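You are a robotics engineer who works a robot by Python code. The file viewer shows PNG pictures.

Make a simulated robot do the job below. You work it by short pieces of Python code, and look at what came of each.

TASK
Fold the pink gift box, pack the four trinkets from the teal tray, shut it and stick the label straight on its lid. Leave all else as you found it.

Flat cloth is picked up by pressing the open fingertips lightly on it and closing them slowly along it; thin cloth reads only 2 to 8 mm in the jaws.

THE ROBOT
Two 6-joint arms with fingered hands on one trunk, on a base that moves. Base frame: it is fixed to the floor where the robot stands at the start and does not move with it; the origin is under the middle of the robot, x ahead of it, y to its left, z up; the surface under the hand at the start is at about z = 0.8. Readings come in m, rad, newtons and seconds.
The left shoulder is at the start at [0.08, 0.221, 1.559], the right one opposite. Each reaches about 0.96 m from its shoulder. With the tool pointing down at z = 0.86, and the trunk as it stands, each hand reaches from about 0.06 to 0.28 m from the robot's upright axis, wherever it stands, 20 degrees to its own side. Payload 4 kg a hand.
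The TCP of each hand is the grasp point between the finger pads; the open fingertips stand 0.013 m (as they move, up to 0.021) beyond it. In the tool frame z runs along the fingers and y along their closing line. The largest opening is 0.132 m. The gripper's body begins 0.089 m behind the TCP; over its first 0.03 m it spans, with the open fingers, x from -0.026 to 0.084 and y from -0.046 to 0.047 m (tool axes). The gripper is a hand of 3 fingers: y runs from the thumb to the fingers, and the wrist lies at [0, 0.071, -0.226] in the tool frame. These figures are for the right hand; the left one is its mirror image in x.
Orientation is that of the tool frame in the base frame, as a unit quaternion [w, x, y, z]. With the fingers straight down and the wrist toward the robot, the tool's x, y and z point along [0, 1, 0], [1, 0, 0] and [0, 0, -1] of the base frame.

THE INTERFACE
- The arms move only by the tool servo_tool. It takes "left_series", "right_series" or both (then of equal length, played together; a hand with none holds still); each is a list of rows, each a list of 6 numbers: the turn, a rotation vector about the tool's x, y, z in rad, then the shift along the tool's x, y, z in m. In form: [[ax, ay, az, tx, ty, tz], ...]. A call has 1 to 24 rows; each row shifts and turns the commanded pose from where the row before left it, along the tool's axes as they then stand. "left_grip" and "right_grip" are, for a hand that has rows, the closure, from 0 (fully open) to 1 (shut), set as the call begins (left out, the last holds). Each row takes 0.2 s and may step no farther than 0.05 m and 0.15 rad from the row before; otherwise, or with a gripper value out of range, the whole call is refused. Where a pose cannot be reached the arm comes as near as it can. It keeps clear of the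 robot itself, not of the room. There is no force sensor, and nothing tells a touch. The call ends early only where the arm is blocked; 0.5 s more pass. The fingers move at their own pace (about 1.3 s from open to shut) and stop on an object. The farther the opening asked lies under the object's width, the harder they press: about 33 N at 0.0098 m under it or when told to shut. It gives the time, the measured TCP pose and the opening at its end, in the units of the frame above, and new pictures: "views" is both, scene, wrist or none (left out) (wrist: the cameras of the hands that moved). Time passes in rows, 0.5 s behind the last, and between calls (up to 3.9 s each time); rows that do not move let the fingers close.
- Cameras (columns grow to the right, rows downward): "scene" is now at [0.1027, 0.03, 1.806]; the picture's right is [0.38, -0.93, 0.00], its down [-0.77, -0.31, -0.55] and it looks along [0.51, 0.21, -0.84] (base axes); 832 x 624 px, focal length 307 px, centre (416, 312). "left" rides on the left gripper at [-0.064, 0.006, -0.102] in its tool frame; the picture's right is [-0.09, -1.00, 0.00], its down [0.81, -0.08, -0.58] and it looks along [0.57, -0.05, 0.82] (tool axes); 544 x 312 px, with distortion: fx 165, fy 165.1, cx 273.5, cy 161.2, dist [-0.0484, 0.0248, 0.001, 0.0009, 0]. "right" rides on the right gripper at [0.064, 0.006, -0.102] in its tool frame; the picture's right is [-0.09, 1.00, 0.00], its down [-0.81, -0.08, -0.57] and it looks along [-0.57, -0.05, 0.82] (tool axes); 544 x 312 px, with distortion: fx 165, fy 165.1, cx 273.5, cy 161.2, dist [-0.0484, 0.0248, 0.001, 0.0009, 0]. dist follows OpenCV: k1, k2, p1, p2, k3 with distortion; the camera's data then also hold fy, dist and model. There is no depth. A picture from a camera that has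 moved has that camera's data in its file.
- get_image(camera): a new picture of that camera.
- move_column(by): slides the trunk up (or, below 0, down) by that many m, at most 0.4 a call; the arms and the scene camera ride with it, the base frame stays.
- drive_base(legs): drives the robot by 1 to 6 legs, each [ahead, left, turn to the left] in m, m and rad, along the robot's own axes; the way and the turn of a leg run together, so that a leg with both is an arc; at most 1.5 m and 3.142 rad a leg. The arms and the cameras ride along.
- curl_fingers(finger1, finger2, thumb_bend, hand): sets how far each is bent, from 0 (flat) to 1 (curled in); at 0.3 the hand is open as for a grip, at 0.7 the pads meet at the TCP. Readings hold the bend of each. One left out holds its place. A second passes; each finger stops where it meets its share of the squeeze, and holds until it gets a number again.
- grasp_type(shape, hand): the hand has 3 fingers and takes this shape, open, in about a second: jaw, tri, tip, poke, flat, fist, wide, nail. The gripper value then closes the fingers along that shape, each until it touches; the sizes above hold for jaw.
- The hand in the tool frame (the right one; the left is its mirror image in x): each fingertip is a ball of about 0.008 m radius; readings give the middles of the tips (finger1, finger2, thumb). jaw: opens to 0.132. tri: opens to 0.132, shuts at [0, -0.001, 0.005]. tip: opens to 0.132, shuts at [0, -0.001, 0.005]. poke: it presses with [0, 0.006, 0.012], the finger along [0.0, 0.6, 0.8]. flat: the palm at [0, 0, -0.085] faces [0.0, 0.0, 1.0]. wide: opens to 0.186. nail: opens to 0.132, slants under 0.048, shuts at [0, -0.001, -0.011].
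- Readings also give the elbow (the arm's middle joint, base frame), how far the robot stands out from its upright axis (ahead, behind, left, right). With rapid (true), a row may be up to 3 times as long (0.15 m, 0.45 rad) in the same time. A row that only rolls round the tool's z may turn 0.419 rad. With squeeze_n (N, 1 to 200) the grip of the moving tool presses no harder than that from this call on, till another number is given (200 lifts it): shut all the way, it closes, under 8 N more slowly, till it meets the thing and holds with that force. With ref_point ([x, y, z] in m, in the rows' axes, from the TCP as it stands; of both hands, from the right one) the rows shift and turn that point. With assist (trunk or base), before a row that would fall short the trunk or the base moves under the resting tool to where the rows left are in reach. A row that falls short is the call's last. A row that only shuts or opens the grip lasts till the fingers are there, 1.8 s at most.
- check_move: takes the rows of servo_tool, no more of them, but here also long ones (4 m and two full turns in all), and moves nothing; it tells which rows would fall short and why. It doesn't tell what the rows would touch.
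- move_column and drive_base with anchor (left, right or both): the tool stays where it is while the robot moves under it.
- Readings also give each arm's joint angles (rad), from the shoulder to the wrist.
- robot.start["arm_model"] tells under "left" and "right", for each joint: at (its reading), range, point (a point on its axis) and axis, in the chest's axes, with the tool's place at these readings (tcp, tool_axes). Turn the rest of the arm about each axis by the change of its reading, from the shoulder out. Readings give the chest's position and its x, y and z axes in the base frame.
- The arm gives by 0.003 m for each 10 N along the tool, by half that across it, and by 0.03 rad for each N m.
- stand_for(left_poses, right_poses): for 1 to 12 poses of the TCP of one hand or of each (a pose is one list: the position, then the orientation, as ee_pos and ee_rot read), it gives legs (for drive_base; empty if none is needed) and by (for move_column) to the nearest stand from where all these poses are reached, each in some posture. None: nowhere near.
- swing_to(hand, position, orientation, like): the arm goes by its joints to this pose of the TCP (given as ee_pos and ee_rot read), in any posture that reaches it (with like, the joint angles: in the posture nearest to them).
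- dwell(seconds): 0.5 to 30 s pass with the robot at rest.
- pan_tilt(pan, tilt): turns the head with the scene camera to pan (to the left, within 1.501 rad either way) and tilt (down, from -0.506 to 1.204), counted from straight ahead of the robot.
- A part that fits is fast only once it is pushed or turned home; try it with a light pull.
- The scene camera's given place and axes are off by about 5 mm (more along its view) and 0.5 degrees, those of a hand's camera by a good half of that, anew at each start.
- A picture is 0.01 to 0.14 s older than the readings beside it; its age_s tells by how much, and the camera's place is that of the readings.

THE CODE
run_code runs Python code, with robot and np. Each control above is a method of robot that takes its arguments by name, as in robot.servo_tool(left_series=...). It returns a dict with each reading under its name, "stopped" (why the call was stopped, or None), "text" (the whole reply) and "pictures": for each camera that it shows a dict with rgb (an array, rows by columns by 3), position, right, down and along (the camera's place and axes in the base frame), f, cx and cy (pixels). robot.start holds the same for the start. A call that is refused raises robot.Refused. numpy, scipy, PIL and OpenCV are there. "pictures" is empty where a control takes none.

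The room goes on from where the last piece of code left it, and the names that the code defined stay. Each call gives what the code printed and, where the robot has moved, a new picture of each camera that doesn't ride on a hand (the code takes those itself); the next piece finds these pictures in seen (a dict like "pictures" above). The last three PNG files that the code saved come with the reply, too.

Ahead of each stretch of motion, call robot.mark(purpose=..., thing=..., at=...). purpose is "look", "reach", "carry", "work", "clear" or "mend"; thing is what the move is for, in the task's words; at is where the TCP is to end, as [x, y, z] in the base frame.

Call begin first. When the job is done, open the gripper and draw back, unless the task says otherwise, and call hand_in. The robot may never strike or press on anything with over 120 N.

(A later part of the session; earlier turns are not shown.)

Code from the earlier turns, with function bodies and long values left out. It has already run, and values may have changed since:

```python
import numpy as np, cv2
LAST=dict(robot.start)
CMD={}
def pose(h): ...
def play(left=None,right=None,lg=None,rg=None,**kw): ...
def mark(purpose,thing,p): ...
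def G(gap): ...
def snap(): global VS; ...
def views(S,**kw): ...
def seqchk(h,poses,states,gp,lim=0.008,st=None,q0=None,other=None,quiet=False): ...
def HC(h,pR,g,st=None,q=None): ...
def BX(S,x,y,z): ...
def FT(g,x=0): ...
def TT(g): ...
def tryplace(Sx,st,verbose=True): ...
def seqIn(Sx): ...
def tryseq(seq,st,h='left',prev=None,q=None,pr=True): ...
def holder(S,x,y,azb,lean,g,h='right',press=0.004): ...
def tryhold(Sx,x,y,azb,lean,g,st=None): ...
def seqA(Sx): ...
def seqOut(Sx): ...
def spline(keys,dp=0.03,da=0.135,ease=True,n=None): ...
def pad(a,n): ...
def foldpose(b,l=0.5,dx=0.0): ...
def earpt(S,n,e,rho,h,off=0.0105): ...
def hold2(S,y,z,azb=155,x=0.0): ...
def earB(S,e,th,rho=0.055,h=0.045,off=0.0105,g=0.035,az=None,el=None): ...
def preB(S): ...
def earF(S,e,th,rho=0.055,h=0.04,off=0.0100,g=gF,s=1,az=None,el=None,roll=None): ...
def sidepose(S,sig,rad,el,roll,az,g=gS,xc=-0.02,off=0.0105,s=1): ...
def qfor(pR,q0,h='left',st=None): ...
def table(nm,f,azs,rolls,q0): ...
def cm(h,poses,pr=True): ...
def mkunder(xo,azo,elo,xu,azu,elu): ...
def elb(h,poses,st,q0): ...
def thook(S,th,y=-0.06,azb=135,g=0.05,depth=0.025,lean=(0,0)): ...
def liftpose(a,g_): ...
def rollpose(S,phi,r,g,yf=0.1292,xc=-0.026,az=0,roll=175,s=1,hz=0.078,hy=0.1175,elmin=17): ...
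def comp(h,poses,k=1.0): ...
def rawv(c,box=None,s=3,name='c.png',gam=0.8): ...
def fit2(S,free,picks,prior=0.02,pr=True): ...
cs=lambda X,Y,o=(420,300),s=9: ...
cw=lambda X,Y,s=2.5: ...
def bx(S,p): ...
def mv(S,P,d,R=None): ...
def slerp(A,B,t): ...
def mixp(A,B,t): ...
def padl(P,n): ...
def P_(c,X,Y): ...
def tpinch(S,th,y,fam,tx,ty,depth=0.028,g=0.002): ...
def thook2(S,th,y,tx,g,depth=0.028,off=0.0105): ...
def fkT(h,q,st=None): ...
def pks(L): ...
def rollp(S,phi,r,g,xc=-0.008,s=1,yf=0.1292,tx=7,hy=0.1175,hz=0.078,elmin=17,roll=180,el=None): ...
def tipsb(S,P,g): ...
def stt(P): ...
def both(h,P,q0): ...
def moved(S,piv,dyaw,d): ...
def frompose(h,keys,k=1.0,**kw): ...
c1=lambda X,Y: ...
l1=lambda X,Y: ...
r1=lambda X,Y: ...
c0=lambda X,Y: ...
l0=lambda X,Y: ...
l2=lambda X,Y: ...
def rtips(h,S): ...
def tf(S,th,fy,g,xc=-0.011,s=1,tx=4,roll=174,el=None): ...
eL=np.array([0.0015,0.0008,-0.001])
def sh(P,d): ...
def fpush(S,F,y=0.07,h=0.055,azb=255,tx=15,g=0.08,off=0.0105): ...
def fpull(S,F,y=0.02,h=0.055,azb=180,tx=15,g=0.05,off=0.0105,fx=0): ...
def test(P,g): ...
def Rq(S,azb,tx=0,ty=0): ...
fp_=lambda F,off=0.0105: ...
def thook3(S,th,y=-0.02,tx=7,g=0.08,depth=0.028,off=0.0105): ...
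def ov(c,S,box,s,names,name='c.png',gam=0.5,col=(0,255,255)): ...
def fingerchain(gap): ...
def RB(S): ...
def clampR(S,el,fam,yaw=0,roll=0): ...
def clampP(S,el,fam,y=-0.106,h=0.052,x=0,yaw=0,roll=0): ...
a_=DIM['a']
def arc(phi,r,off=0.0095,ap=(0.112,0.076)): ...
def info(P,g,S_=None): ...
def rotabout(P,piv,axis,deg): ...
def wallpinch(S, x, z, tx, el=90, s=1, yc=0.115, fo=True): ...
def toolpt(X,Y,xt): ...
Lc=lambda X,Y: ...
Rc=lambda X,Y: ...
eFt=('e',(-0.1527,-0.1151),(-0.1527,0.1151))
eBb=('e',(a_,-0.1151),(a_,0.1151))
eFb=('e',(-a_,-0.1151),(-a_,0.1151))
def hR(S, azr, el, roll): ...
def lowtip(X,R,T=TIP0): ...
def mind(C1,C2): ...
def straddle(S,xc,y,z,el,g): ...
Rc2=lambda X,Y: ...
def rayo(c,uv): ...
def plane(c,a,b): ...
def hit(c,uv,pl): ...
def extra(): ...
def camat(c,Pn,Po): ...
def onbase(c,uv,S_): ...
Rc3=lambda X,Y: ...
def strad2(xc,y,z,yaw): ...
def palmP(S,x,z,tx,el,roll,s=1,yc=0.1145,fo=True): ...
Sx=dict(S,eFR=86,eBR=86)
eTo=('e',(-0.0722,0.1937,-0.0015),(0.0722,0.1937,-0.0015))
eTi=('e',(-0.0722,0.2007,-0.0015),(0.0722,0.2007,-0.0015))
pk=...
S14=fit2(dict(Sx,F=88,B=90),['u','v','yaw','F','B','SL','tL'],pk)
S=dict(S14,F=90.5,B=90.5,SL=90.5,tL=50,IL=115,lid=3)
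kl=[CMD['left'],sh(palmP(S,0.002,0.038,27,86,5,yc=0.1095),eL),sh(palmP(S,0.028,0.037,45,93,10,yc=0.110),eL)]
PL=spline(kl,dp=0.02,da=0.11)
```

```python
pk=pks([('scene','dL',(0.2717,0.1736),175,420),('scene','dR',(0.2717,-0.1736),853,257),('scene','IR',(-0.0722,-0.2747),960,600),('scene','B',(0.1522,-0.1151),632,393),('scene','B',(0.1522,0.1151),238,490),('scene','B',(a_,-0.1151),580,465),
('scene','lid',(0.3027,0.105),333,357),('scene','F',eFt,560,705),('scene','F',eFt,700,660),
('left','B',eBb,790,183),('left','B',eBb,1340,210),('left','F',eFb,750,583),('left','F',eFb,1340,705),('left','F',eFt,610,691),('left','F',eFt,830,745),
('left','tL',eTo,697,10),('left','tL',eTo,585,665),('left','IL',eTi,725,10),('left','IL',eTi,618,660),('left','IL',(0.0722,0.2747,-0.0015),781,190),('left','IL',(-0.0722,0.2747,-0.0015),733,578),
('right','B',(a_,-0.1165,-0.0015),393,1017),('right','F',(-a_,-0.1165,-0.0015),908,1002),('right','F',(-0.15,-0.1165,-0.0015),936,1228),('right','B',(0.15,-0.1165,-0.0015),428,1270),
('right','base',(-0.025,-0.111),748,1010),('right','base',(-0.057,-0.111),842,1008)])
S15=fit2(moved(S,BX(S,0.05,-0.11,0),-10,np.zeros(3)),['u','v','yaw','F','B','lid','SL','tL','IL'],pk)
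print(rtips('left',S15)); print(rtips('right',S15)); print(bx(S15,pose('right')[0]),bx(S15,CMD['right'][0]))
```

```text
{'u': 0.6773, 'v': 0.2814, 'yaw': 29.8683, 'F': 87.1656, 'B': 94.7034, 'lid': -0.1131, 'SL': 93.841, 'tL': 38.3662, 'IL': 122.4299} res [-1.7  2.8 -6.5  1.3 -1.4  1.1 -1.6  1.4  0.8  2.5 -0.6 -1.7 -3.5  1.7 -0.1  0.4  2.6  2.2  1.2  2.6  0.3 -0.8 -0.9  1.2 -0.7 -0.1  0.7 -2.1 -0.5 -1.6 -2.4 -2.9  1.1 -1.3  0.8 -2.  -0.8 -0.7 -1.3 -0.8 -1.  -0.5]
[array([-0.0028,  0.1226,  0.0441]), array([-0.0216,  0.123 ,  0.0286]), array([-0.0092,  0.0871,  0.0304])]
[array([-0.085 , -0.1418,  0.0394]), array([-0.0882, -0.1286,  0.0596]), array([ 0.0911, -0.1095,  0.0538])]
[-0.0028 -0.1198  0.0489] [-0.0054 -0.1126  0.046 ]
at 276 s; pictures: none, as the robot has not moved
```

```python
S=dict(S15)
Rr=spline([CMD['right'],clampP(S,35,1,y=-0.114,h=0.046,x=-0.002,yaw=6),clampP(S,35,1,y=-0.106,h=0.046,x=-0.002,yaw=2.5)],n=6)
Ll=spline([CMD['left'],sh(palmP(S,-0.008,0.037,45,93,3,yc=0.112),eL)],n=6)
info(Ll[-1],0.022)
seqchk('right',Rr,[S]*6,[0.18]*6,lim=0.004,other=HC('left',Ll[-1],0.022))
cm('right',Rr); cm('left',Ll)
mark('mend','pink gift box',Rr[-1][0])
play(left=Ll,right=Rr,rg=1-0.182/0.186)
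print(LAST['right_finger_gap'],rtips('right',S)); print(rtips('left',S))
Rc_=padl(spline([Rr[-1],clampP(S,35,1,y=-0.102,h=0.046,x=-0.002,yaw=2.5)],n=2),4)
play(right=Rc_,rg=1-0.155/0.186,squeeze_n=14)
print(LAST['right_finger_gap'],rtips('right',S)); print(rtips('left',S))
snap(); views(dict(S,F=90,B=90,lid=3,SL=90))
```

```text
tcp [-0.0091  0.1117  0.0388] z [ 0.7061  0.0523 -0.7061] tips [[-0.0141, 0.1316, 0.0282], [0.0029, 0.1303, 0.0451], [-0.0063, 0.092, 0.0345]] q [-1.13  0.06  1.65 -0.58 -0.93  2.82]
right 6 rows; ikerr 0.0001 margin [1.17 1.57 0.89 1.77 0.19 0.45] max step 0.05 other (np.float64(0.062), 'elbow', 'wrist', 5) q end [ 0.7   0.42  1.08  1.09 -1.74  2.55]
    ('th0', 'dR') rows 0-0 min 3.1 mm at 0
   CM: every row is in reach
   CM: every row is in reach
left p [0.6109 0.3745 0.842 ] err mm [-2.8  0.8  0.2] deg [ 0.4 -0.1  0.2] gap 0.0214 q [-1.15  0.05  1.66 -0.6  -0.95  2.83]
right p [0.729  0.1874 0.8494] err mm [ 0.7 -1.1  0.4] deg [-0.2  0.1 -0.4] gap 0.1789 q [ 0.71  0.41  1.09  1.09 -1.75  2.55]
0.1789 [array([-0.1007, -0.1268,  0.0433]), array([-0.101 , -0.1131,  0.0635]), array([ 0.0962, -0.1129,  0.0518])]
[array([-0.0002,  0.1192,  0.0458]), array([-0.0175,  0.1213,  0.0284]), array([-0.0094,  0.0877,  0.0354])]
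left p [0.6103 0.3758 0.8419] err mm [-3.4  2.   0.1] deg [ 0.4 -0.1  0.2] gap 0.0227 q [-1.15  0.05  1.66 -0.59 -0.95  2.83]
right p [0.7291 0.1905 0.8499] err mm [ 2.8 -1.4  0.9] deg [-0.1  0.1 -0.6] gap 0.1673 q [ 0.71  0.4   1.11  1.09 -1.75  2.56]
0.1673 [array([-0.0891, -0.1183,  0.0403]), array([-0.0932, -0.1068,  0.0612]), array([ 0.0912, -0.1074,  0.0508])]
[array([0.0004, 0.1233, 0.0456]), array([-0.0167,  0.1251,  0.0282]), array([-0.0093,  0.0891,  0.0353])]
at 279 s; pictures: scene, a.png, b.png
```

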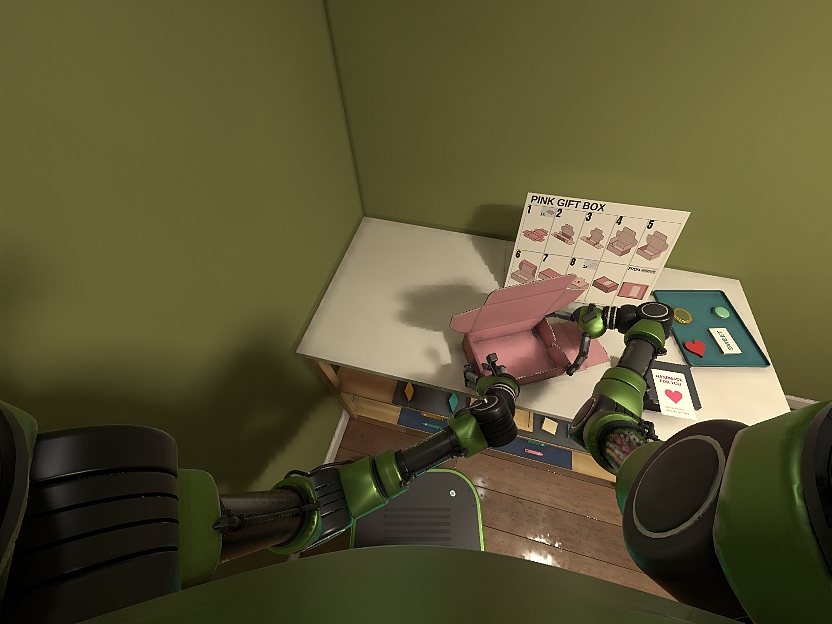

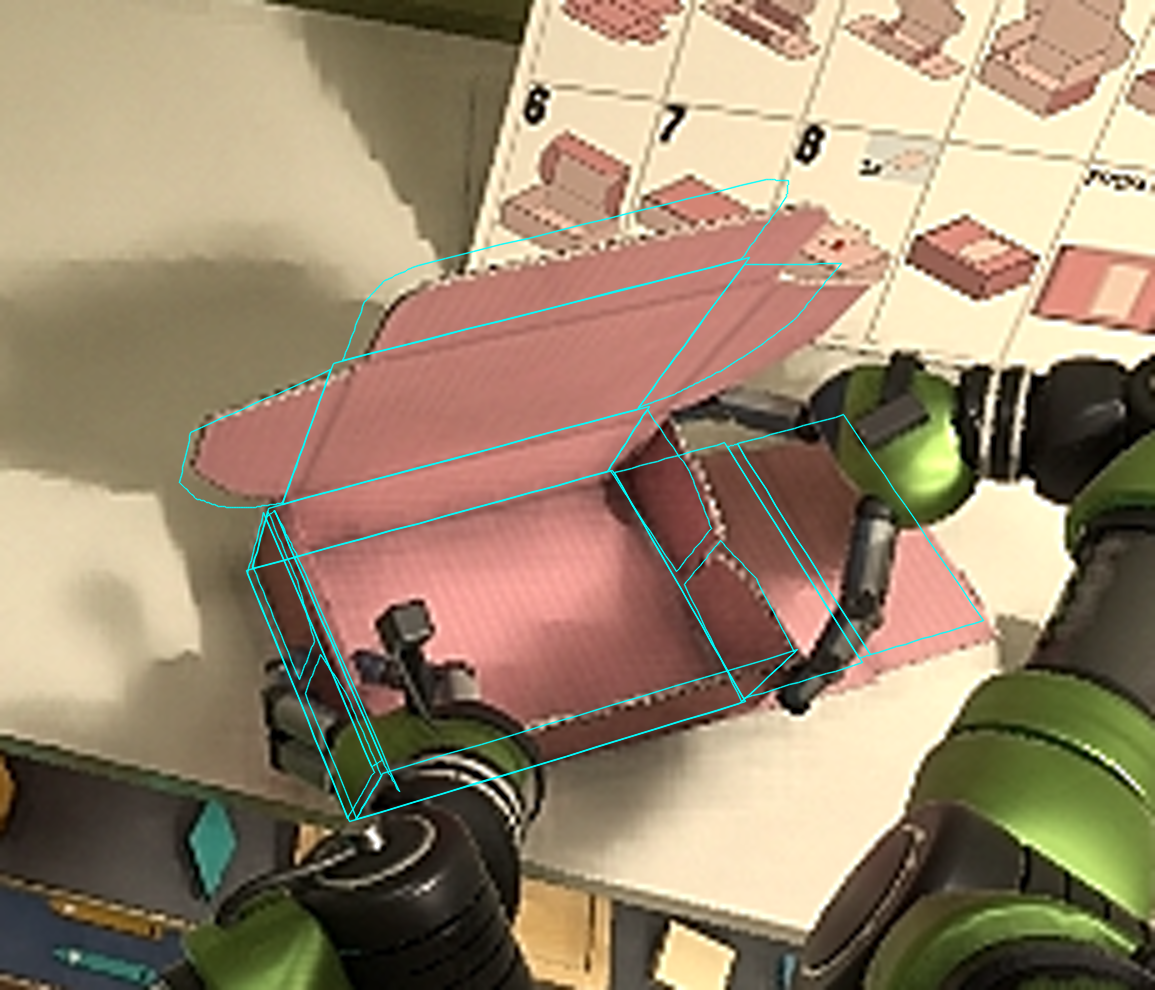

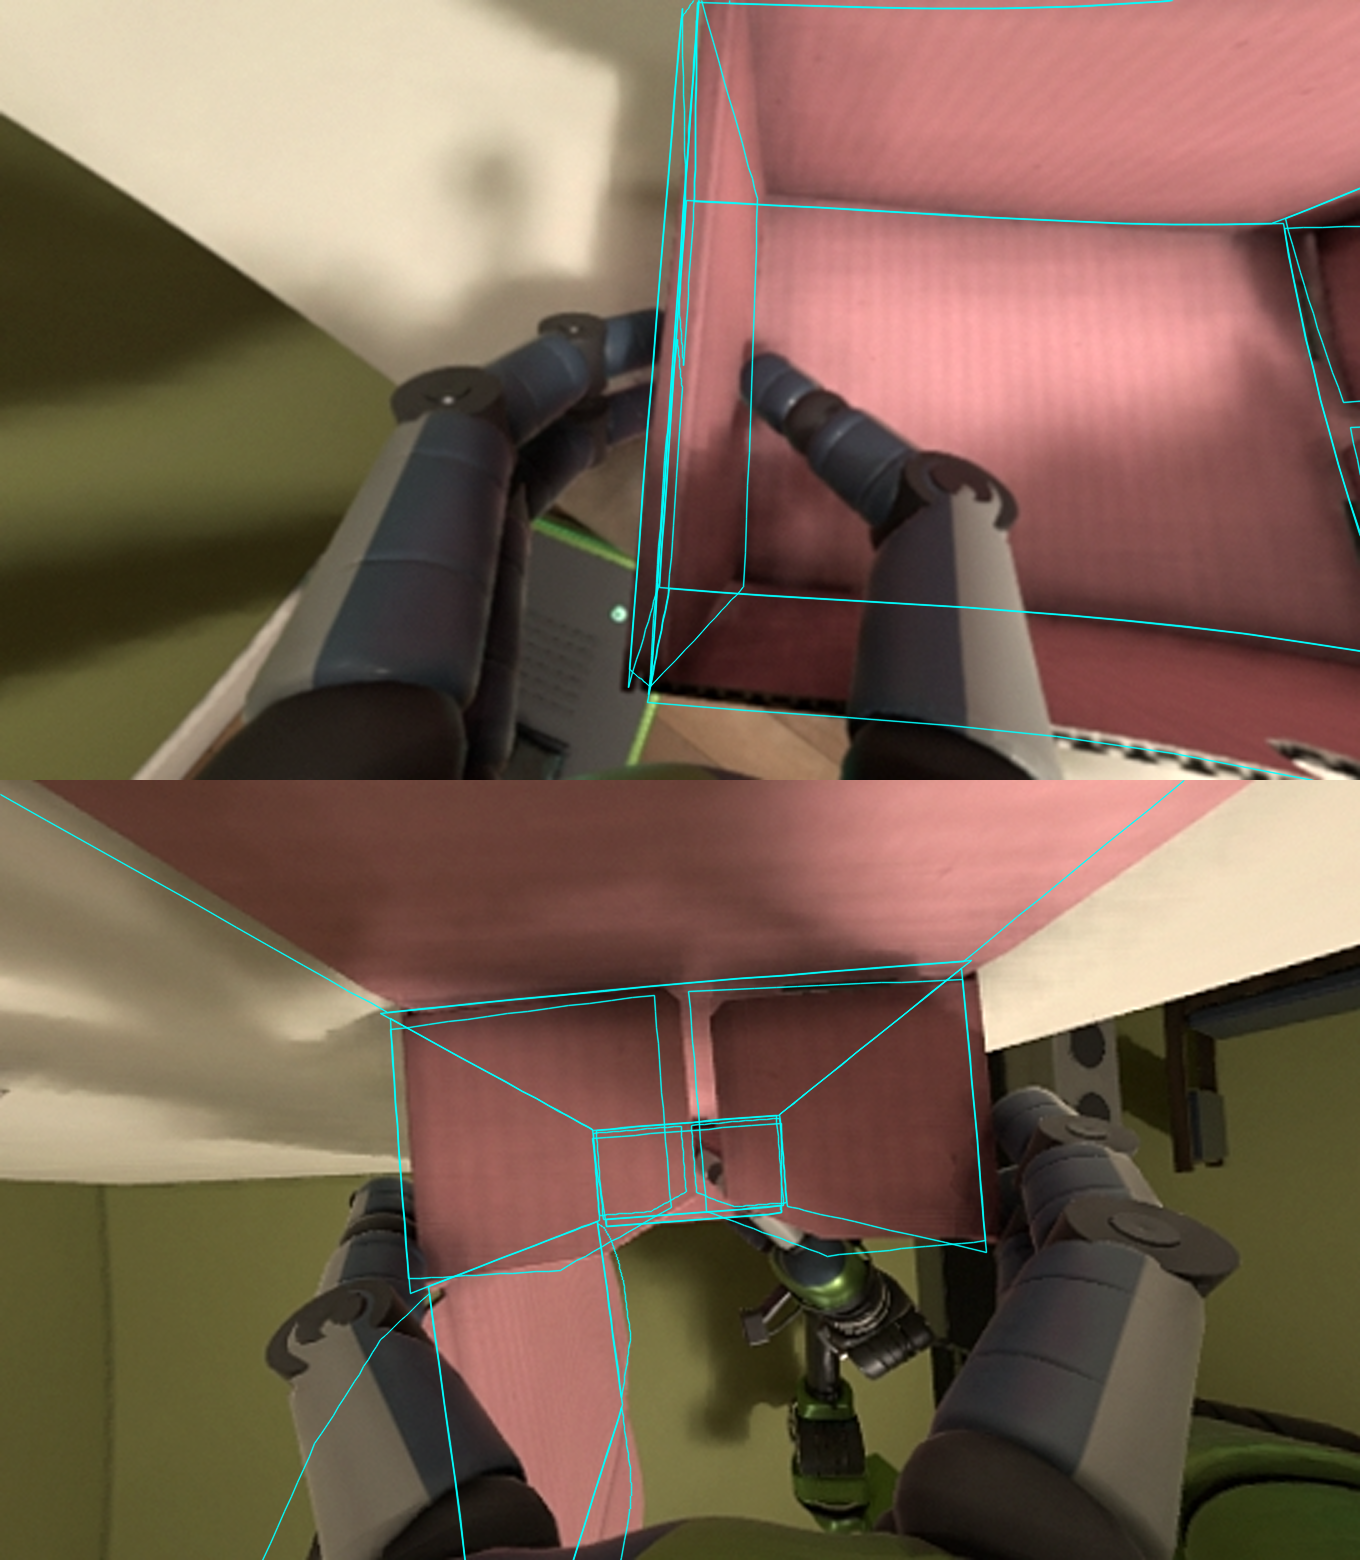

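```python
S=moved(S,BX(S,0,0.115,0),-1.2,np.zeros(3)); S.update(F=91,B=92,lid=3,SL=90)
L1=spline([CMD['left'],sh(palmP(S,0.028,0.039,45,93,2,yc=0.112),eL)],n=4)
L1=[CMD['left']]+L1
L2=padl(spline([L1[-1],sh(palmP(S,0.028,0.036,45,93,2,yc=0.114),eL)],n=3),5)
seqchk('left',L1+L2,[dict(S,tL=60,IL=120)]*10,[0.04]*5+[0.02,0.01,0.01,0.01,0.01],lim=0.012,other=HC('right',pose('right'),0.16))
cm('left',L1+L2)
mark('work','pink gift box',L2[-1][0])
play(left=L1,lg=G(0.040))
print(LAST['left_fingertips'],rtips('left',S))
play(left=L2,lg=1.0,squeeze_n=20)
print(LAST['left_fingertips'],rtips('left',S)); extra()
snap(); views(dict(S,tL=65,IL=115))
```

```text
left 10 rows; ikerr 0.0001 margin [0.74 1.21 0.91 2.29 1.07 0.18] max step 0.03 other (np.float64(0.06), 'wrist', 'elbow', 0) q end [-1.04  0.06  1.64 -0.5  -0.87  2.72]
    ('f12', 'SL') rows 0-9 min -3.6 mm at 6
    ('f22', 'SL') rows 0-9 min -2.7 mm at 6
    ('th0', 'F') rows 0-0 min 9.0 mm at 0
    ('palm', 'tL') rows 1-9 min 9.2 mm at 7
    ('body', 'tL') rows 2-9 min 7.5 mm at 7
    ('f12', 'eBL') rows 5-9 min 0.0 mm at 6
    ('f12', 'IL') rows 5-9 min 5.5 mm at 6
    ('f22', 'eBL') rows 5-9 min 0.9 mm at 6
    ('f22', 'IL') rows 5-9 min 6.3 mm at 6
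    ('th2', 'IL') rows 5-9 min 0.6 mm at 7
    ('body', 'IL') rows 5-9 min 9.7 mm at 7
    ('f11', 'SL') rows 6-9 min 8.8 mm at 6
    ('f21', 'SL') rows 6-9 min 9.7 mm at 6
    ('th2', 'eBL') rows 6-9 min 6.0 mm at 7
    ('th2', 'SL') rows 6-9 min 9.6 mm at 7
    ('palm', 'IL') rows 7-9 min 11.5 mm at 7
   CM: every row is in reach
left p [0.6426 0.3899 0.8453] err mm [-2.5 -1.3  1.5] deg [ 0.1 -0.2  0.1] gap 0.0483 q [-1.06  0.07  1.65 -0.52 -0.89  2.74]
right p [0.7267 0.1925 0.8501] err mm [0.3 0.5 1.1] deg [-0.2 -0.2  0.1] gap 0.1595 q [ 0.7   0.4   1.11  1.09 -1.75  2.56]
[[-0.0118, 0.0278, 0.0051], [0.012, 0.0287, 0.0047], [-0.0002, -0.037, 0.0041]] [array([0.0356, 0.1395, 0.0488]), array([0.0185, 0.1412, 0.0323]), array([0.0276, 0.0752, 0.0373])]
left p [0.6405 0.3956 0.8417] err mm [-3.7  2.6  0.9] deg [ 0.5 -0.2  0.1] gap 0.0185 q [-1.06  0.06  1.65 -0.53 -0.88  2.74]
right p [0.7267 0.1893 0.8506] err mm [ 0.3 -2.7  1.6] deg [-0.1 -0.1  0.2] gap 0.16 q [ 0.71  0.41  1.1   1.09 -1.76  2.55]
[[-0.0119, 0.0085, 0.0025], [0.0121, 0.007, 0.0033], [0.0002, -0.0182, 0.0004]] [array([0.035, 0.126, 0.046]), array([0.0187, 0.1255, 0.0283]), array([0.0253, 0.0997, 0.037 ])]
['t: 283.6'] None
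at 284 s; pictures: scene, a.png, b.png
```

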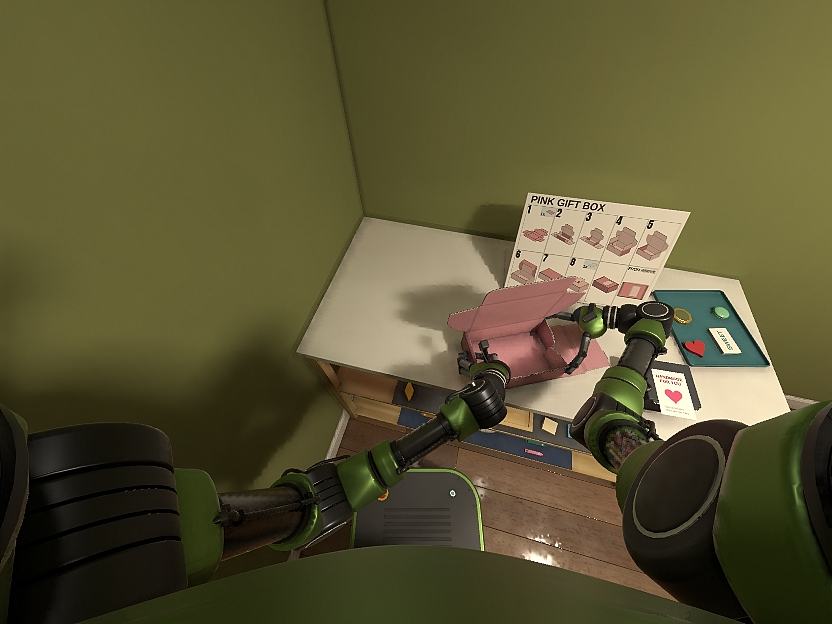

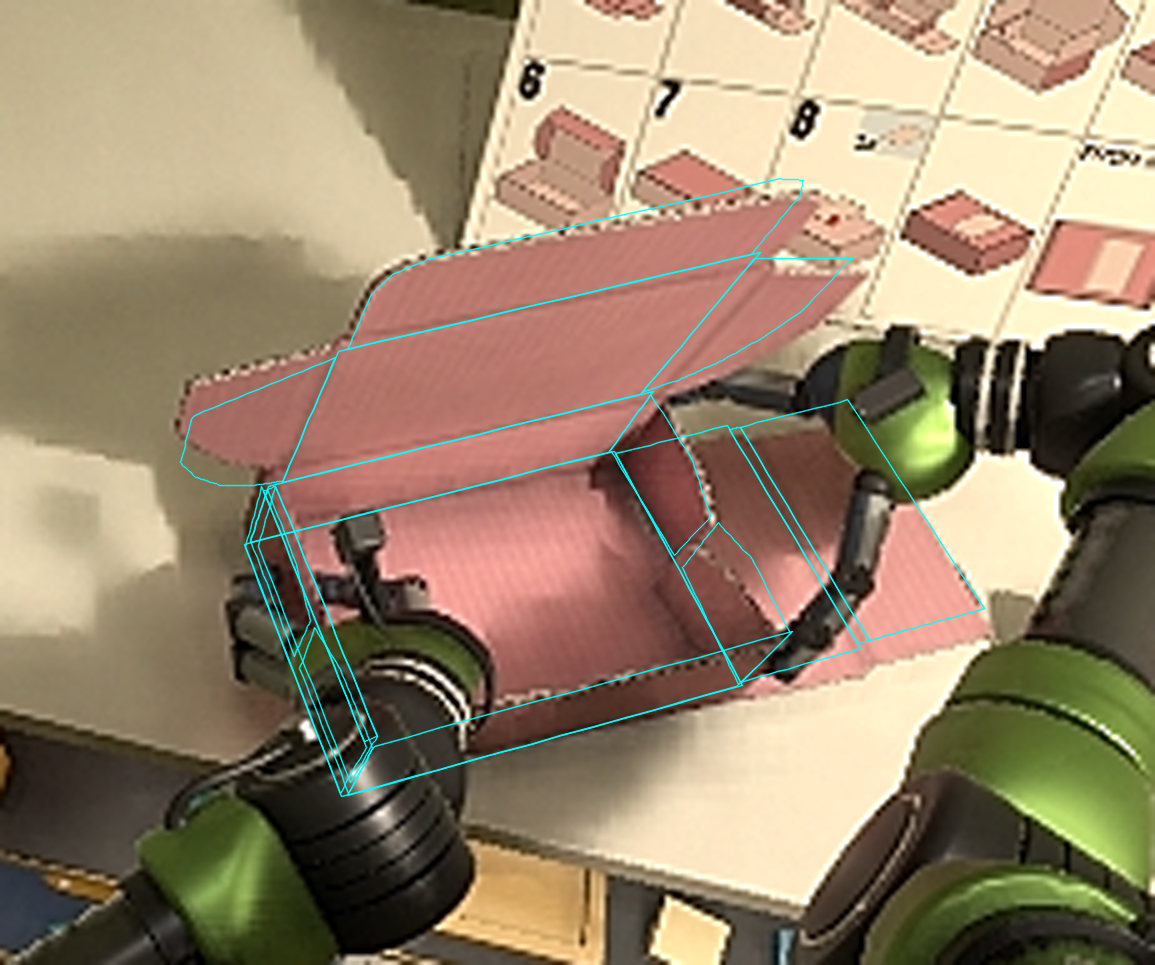

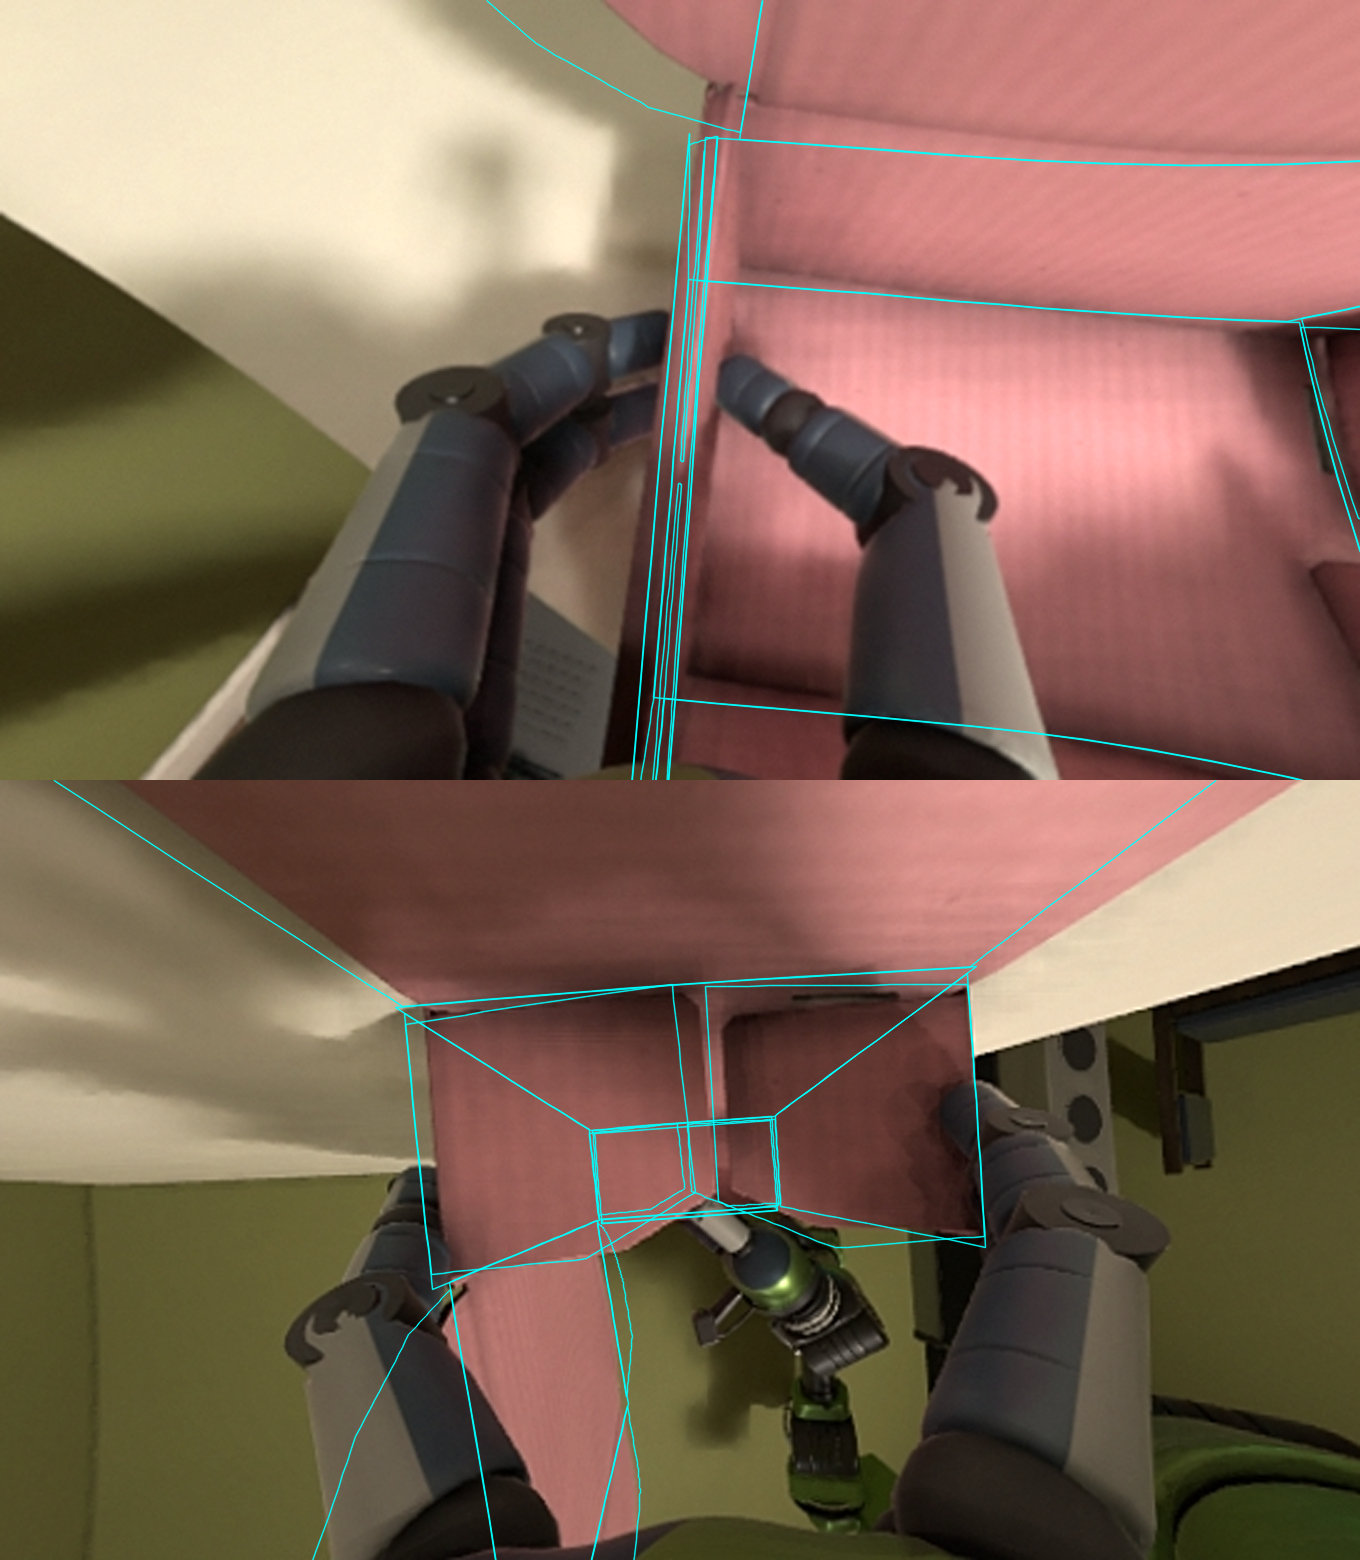

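```python
L3=padl(spline([CMD['left'],sh(CMD['left'],np.array([0,0,-0.020]))],n=6),7)
cm('left',L3)
mark('work','pink gift box',L3[-1][0])
play(left=L3,squeeze_n=10)
print(LAST['left_fingertips'],rtips('left',S)); extra()
snap(); rawv('right',(230,130,400,260),7,'d.png',0.6); rawv('left',(200,0,400,312),4,'c.png',0.7)
```

```text
CM: every row is in reach
left p [0.6406 0.3942 0.825 ] err mm [-3.6  1.3  4.2] deg [ 0.   0.2 -0. ] gap 0.0178 q [-1.05  0.06  1.6  -0.53 -0.84  2.76]
right p [0.7265 0.1893 0.8508] err mm [ 0.2 -2.6  1.8] deg [-0.1 -0.1  0.2] gap 0.1529 q [ 0.71  0.41  1.1   1.09 -1.76  2.55]
[[-0.0124, 0.009, 0.0039], [0.0118, 0.009, 0.0048], [0.0003, -0.0194, 0.0031]] [array([0.0358, 0.1254, 0.0285]), array([0.0192, 0.1263, 0.0109]), array([0.0265, 0.0975, 0.0184])]
['t: 285.8'] None
at 286 s; pictures: scene, d.png, c.png
```

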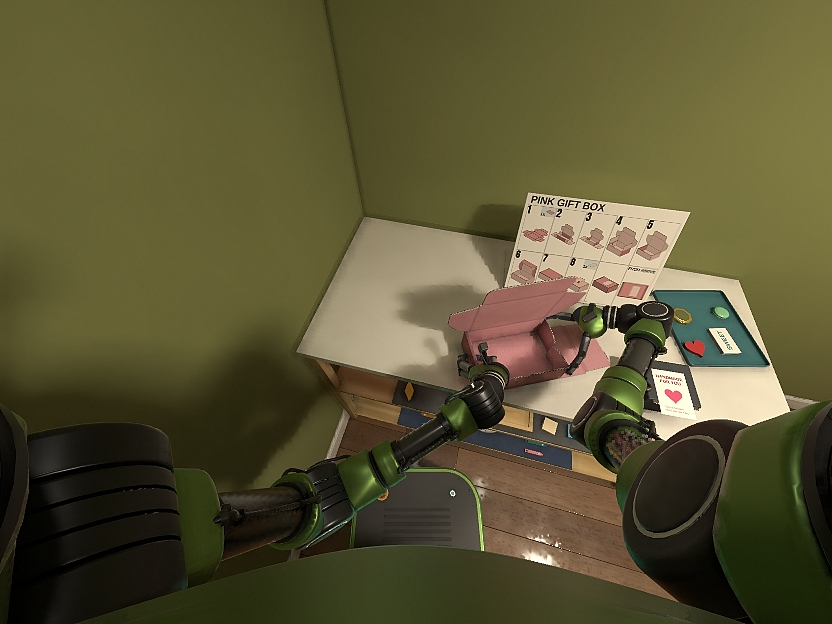

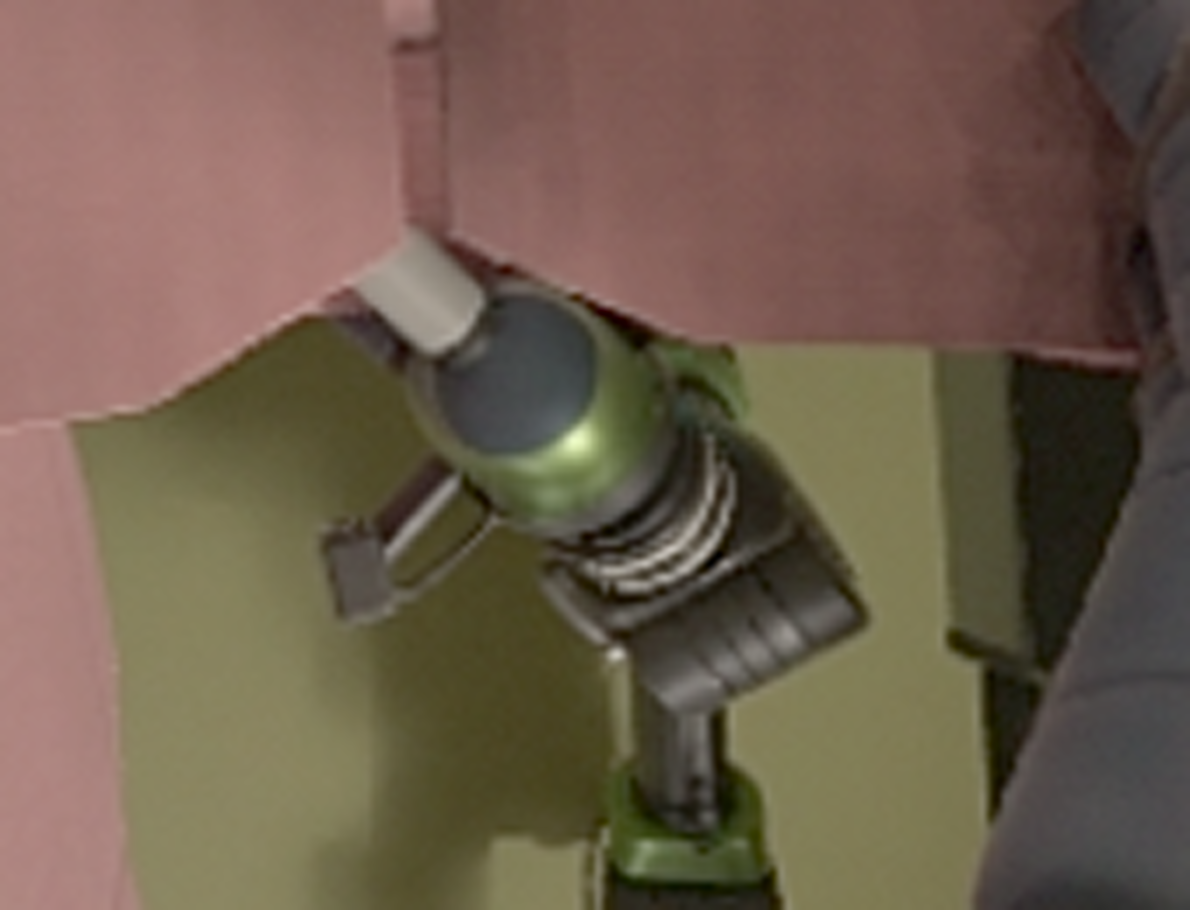

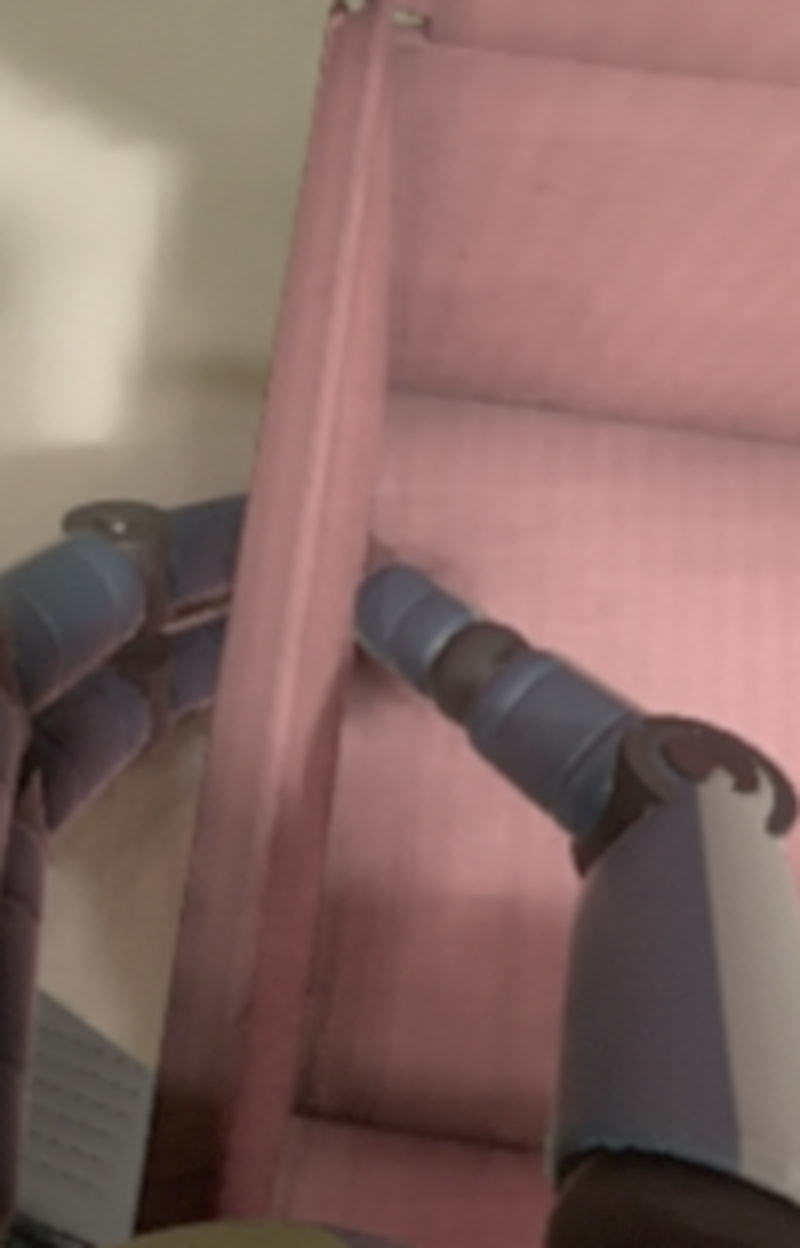

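```python
piv=BX(S,0.027,0.113,0.018)
Pe=sh(rotabout(CMD['left'],piv,RB(S)[:,1],-7),np.array([0,0,0.001])); info(Pe,0.01)
L4=[CMD['left']]+padl(spline([CMD['left'],Pe],n=5),6)
seqchk('left',L4,[dict(S,tL=90,IL=90)]*7,[0.01]*7,lim=0.004,other=HC('right',pose('right'),0.16))
cm('left',L4)
play(left=L4,lg=1.0,squeeze_n=25)
print(LAST['left_fingertips'],rtips('left',S)); extra()
snap(); rawv('right',(230,130,400,260),7,'d.png',0.6); rawv('left',(200,0,400,312),4,'c.png',0.7)
```

```text
tcp [0.0269 0.1138 0.0188] z [ 0.7869  0.0523 -0.6148] tips [[0.0232, 0.1274, 0.0071], [0.038, 0.1266, 0.0259], [0.0303, 0.1, 0.0155]] q [-1.08  0.06  1.53 -0.73 -0.77  2.88]
left 7 rows; ikerr 0.0001 margin [0.79 1.21 0.99 2.14 1.19 0.13] max step 0.05 other (np.float64(0.084), 'wrist', 'elbow', 4) q end [-1.08  0.06  1.53 -0.73 -0.77  2.88]
    ('f12', 'eBL') rows 0-6 min 0.5 mm at 1
    ('f12', 'SL') rows 0-6 min -3.1 mm at 1
    ('f22', 'base') rows 0-6 min 3.0 mm at 0
    ('f22', 'eBL') rows 0-6 min 1.3 mm at 1
    ('f22', 'SL') rows 0-6 min -2.3 mm at 1
    ('f22', 'table') rows 0-6 min 0.6 mm at 0
    ('th2', 'IL') rows 0-6 min -0.4 mm at 3
    ('palm', 'eFL') rows 0-6 min -11.1 mm at 5
    ('palm', 'SL') rows 0-6 min -13.6 mm at 5
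    ('palm', 'tL') rows 0-6 min -17.1 mm at 5
    ('palm', 'IL') rows 0-6 min -14.3 mm at 5
    ('body', 'F') rows 0-6 min -17.3 mm at 5
    ('body', 'eFL') rows 0-6 min -13.5 mm at 5
    ('body', 'SL') rows 0-6 min -14.4 mm at 5
    ('body', 'tL') rows 0-6 min -19.8 mm at 5
    ('body', 'IL') rows 0-6 min -17.3 mm at 5
    ('palm', 'F') rows 1-6 min -8.4 mm at 5
   CM: every row is in reach
left p [0.6424 0.3932 0.8263] err mm [-1.8  0.2  4.5] deg [-0.7  2.9  1.1] gap 0.0131 q [-1.09  0.07  1.56 -0.67 -0.84  2.85]
right p [0.7255 0.1895 0.8509] err mm [-0.9 -2.5  1.9] deg [-0.1 -0.   0.4] gap 0.1585 q [ 0.71  0.41  1.1   1.09 -1.76  2.55]
[[-0.0118, 0.0082, 0.0051], [0.012, 0.0082, 0.0036], [-0.0001, -0.0122, 0.0005]] [array([0.0367, 0.123 , 0.0295]), array([0.02  , 0.1237, 0.0125]), array([0.0263, 0.1027, 0.0221])]
['t: 287.8'] None
at 288 s; pictures: scene, d.png, c.png
```

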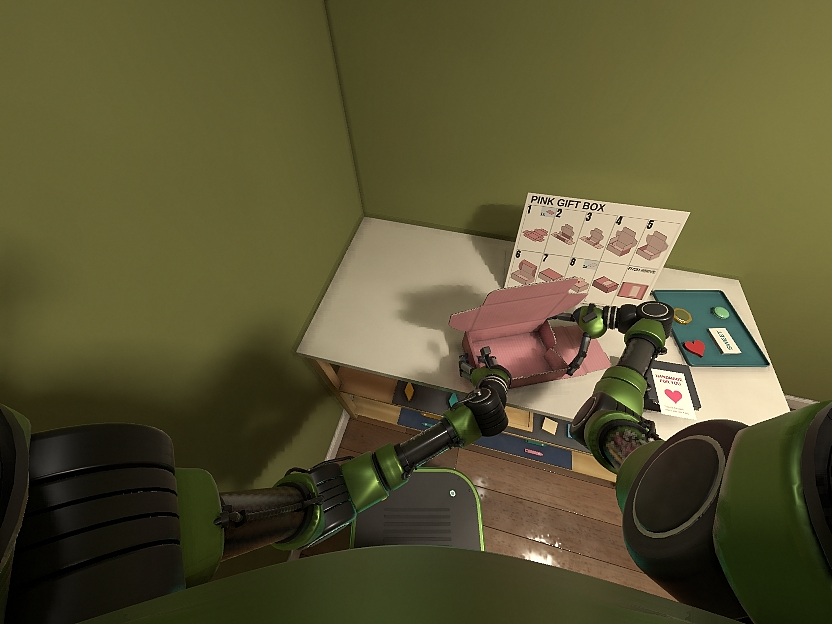

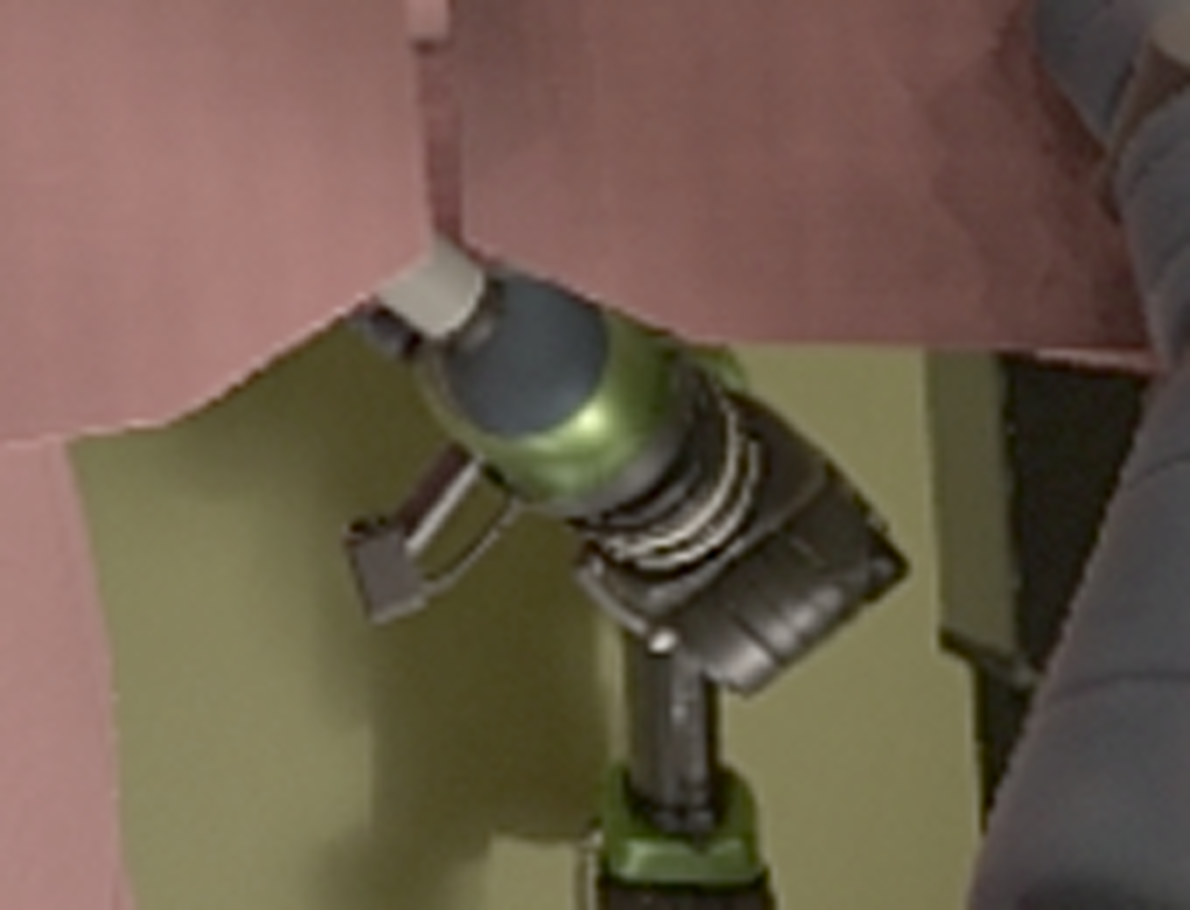

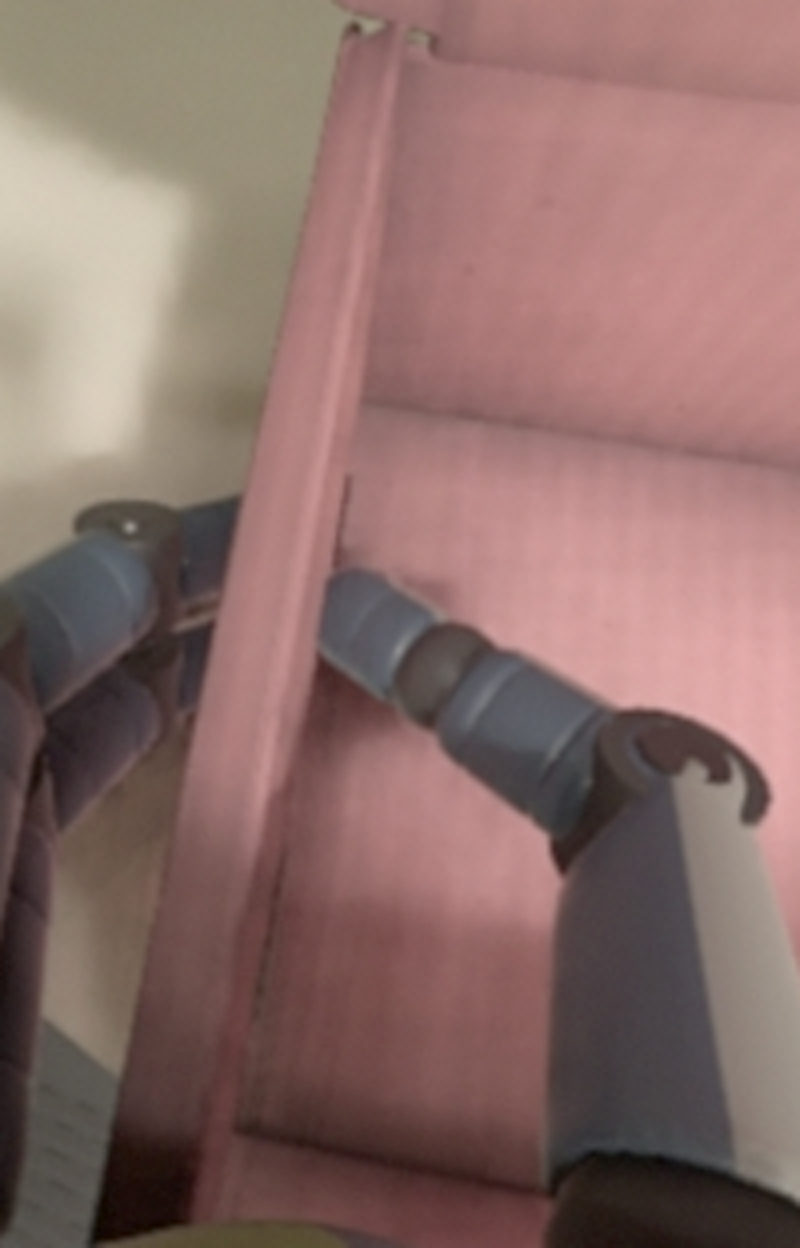

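```python
print(LAST['text']); print(LAST.keys())
im=VS['right']['rgb'].astype(float)
for x in (290,291,292,293): print(x,np.round(im[128:146,x,0]).astype(int).tolist())
rawv('left',(250,0,330,160),8,'c.png',0.8); rawv('left',(225,160,305,312),8,'d.png',0.55)
```

```text
t: 287.8
left_ee_pos: [0.7196, 0.2223, 0.8263]
left_ee_rot: [0.406, -0.114, 0.902, 0.093]
left_finger_gap: 0.0131
left_shape: jaw
left_bend: [0.7, 0.7, 0.65]
left_fingertips: [[-0.0118, 0.0082, 0.0051], [0.012, 0.0082, 0.0036], [-0.0001, -0.0122, 0.0005]]
left_joint angles: [-1.087, 0.068, 0.0, 1.555, -0.667, -0.838, 2.847]
left_elbow: [0.3804, 0.5406, 1.0007]
right_ee_pos: [0.7498, 0.0044, 0.8509]
right_ee_rot: [-0.269, 0.72, -0.519, -0.374]
right_finger_gap: 0.1585
right_shape: wide
right_bend: [0.23, 0.13, 0.32]
right_fingertips: [[0.0121, 0.082, 0.0011], [-0.0127, 0.0919, -0.0064], [0.0001, -0.0832, -0.0018]]
right_joint angles: [0.709, 0.408, 0.0, 1.098, 1.091, -1.759, 2.548]
right_elbow: [0.4868, 0.033, 1.0394]
left joints allow a turn about the tool's z of: [2.443, 0.0]
trunk travel left (down, up): [-0.623, 0.217]
robot x, y, heading: [0.2702, 0.3767, -0.011]
stands out: [0.575, 0.29, 0.316, 0.625]
chest position: [0.2695, 0.373, 1.3699]
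chest axes: [[0.9999, -0.0113, -0.0007], [0.0113, 0.9999, 0.0008], [0.0007, -0.0008, 1.0]]
head pan, tilt: [0.0, 1.002]
dict_keys(['stopped', 'text', 't', 'left_ee_pos', 'left_ee_rot', 'left_finger_gap', 'left_shape', 'left_bend', 'left_fingertips', 'left_joint angles', 'left_elbow', 'right_ee_pos', 'right_ee_rot', 'right_finger_gap', 'right_shape', 'right_bend', 'right_fingertips', 'right_joint angles', 'right_elbow', 'trunk travel left (down, up)', 'robot x, y, heading', 'stands out', 'chest position', 'chest axes', 'head pan, tilt', 'pictures', 'arm_model', "right joints allow a turn about the tool's z of", "left joints allow a turn about the tool's z of"])
290 [122, 123, 118, 112, 107, 102, 95, 70, 45, 51, 67, 72, 70, 73, 72, 72, 73, 81]
291 [123, 122, 117, 109, 106, 101, 94, 69, 47, 52, 68, 72, 70, 70, 68, 70, 73, 78]
292 [123, 121, 115, 110, 106, 101, 92, 72, 56, 59, 69, 75, 69, 70, 68, 72, 73, 79]
293 [104, 103, 99, 98, 96, 90, 83, 68, 56, 61, 68, 70, 69, 72, 68, 69, 74, 77]
at 288 s; pictures: c.png, d.png
```

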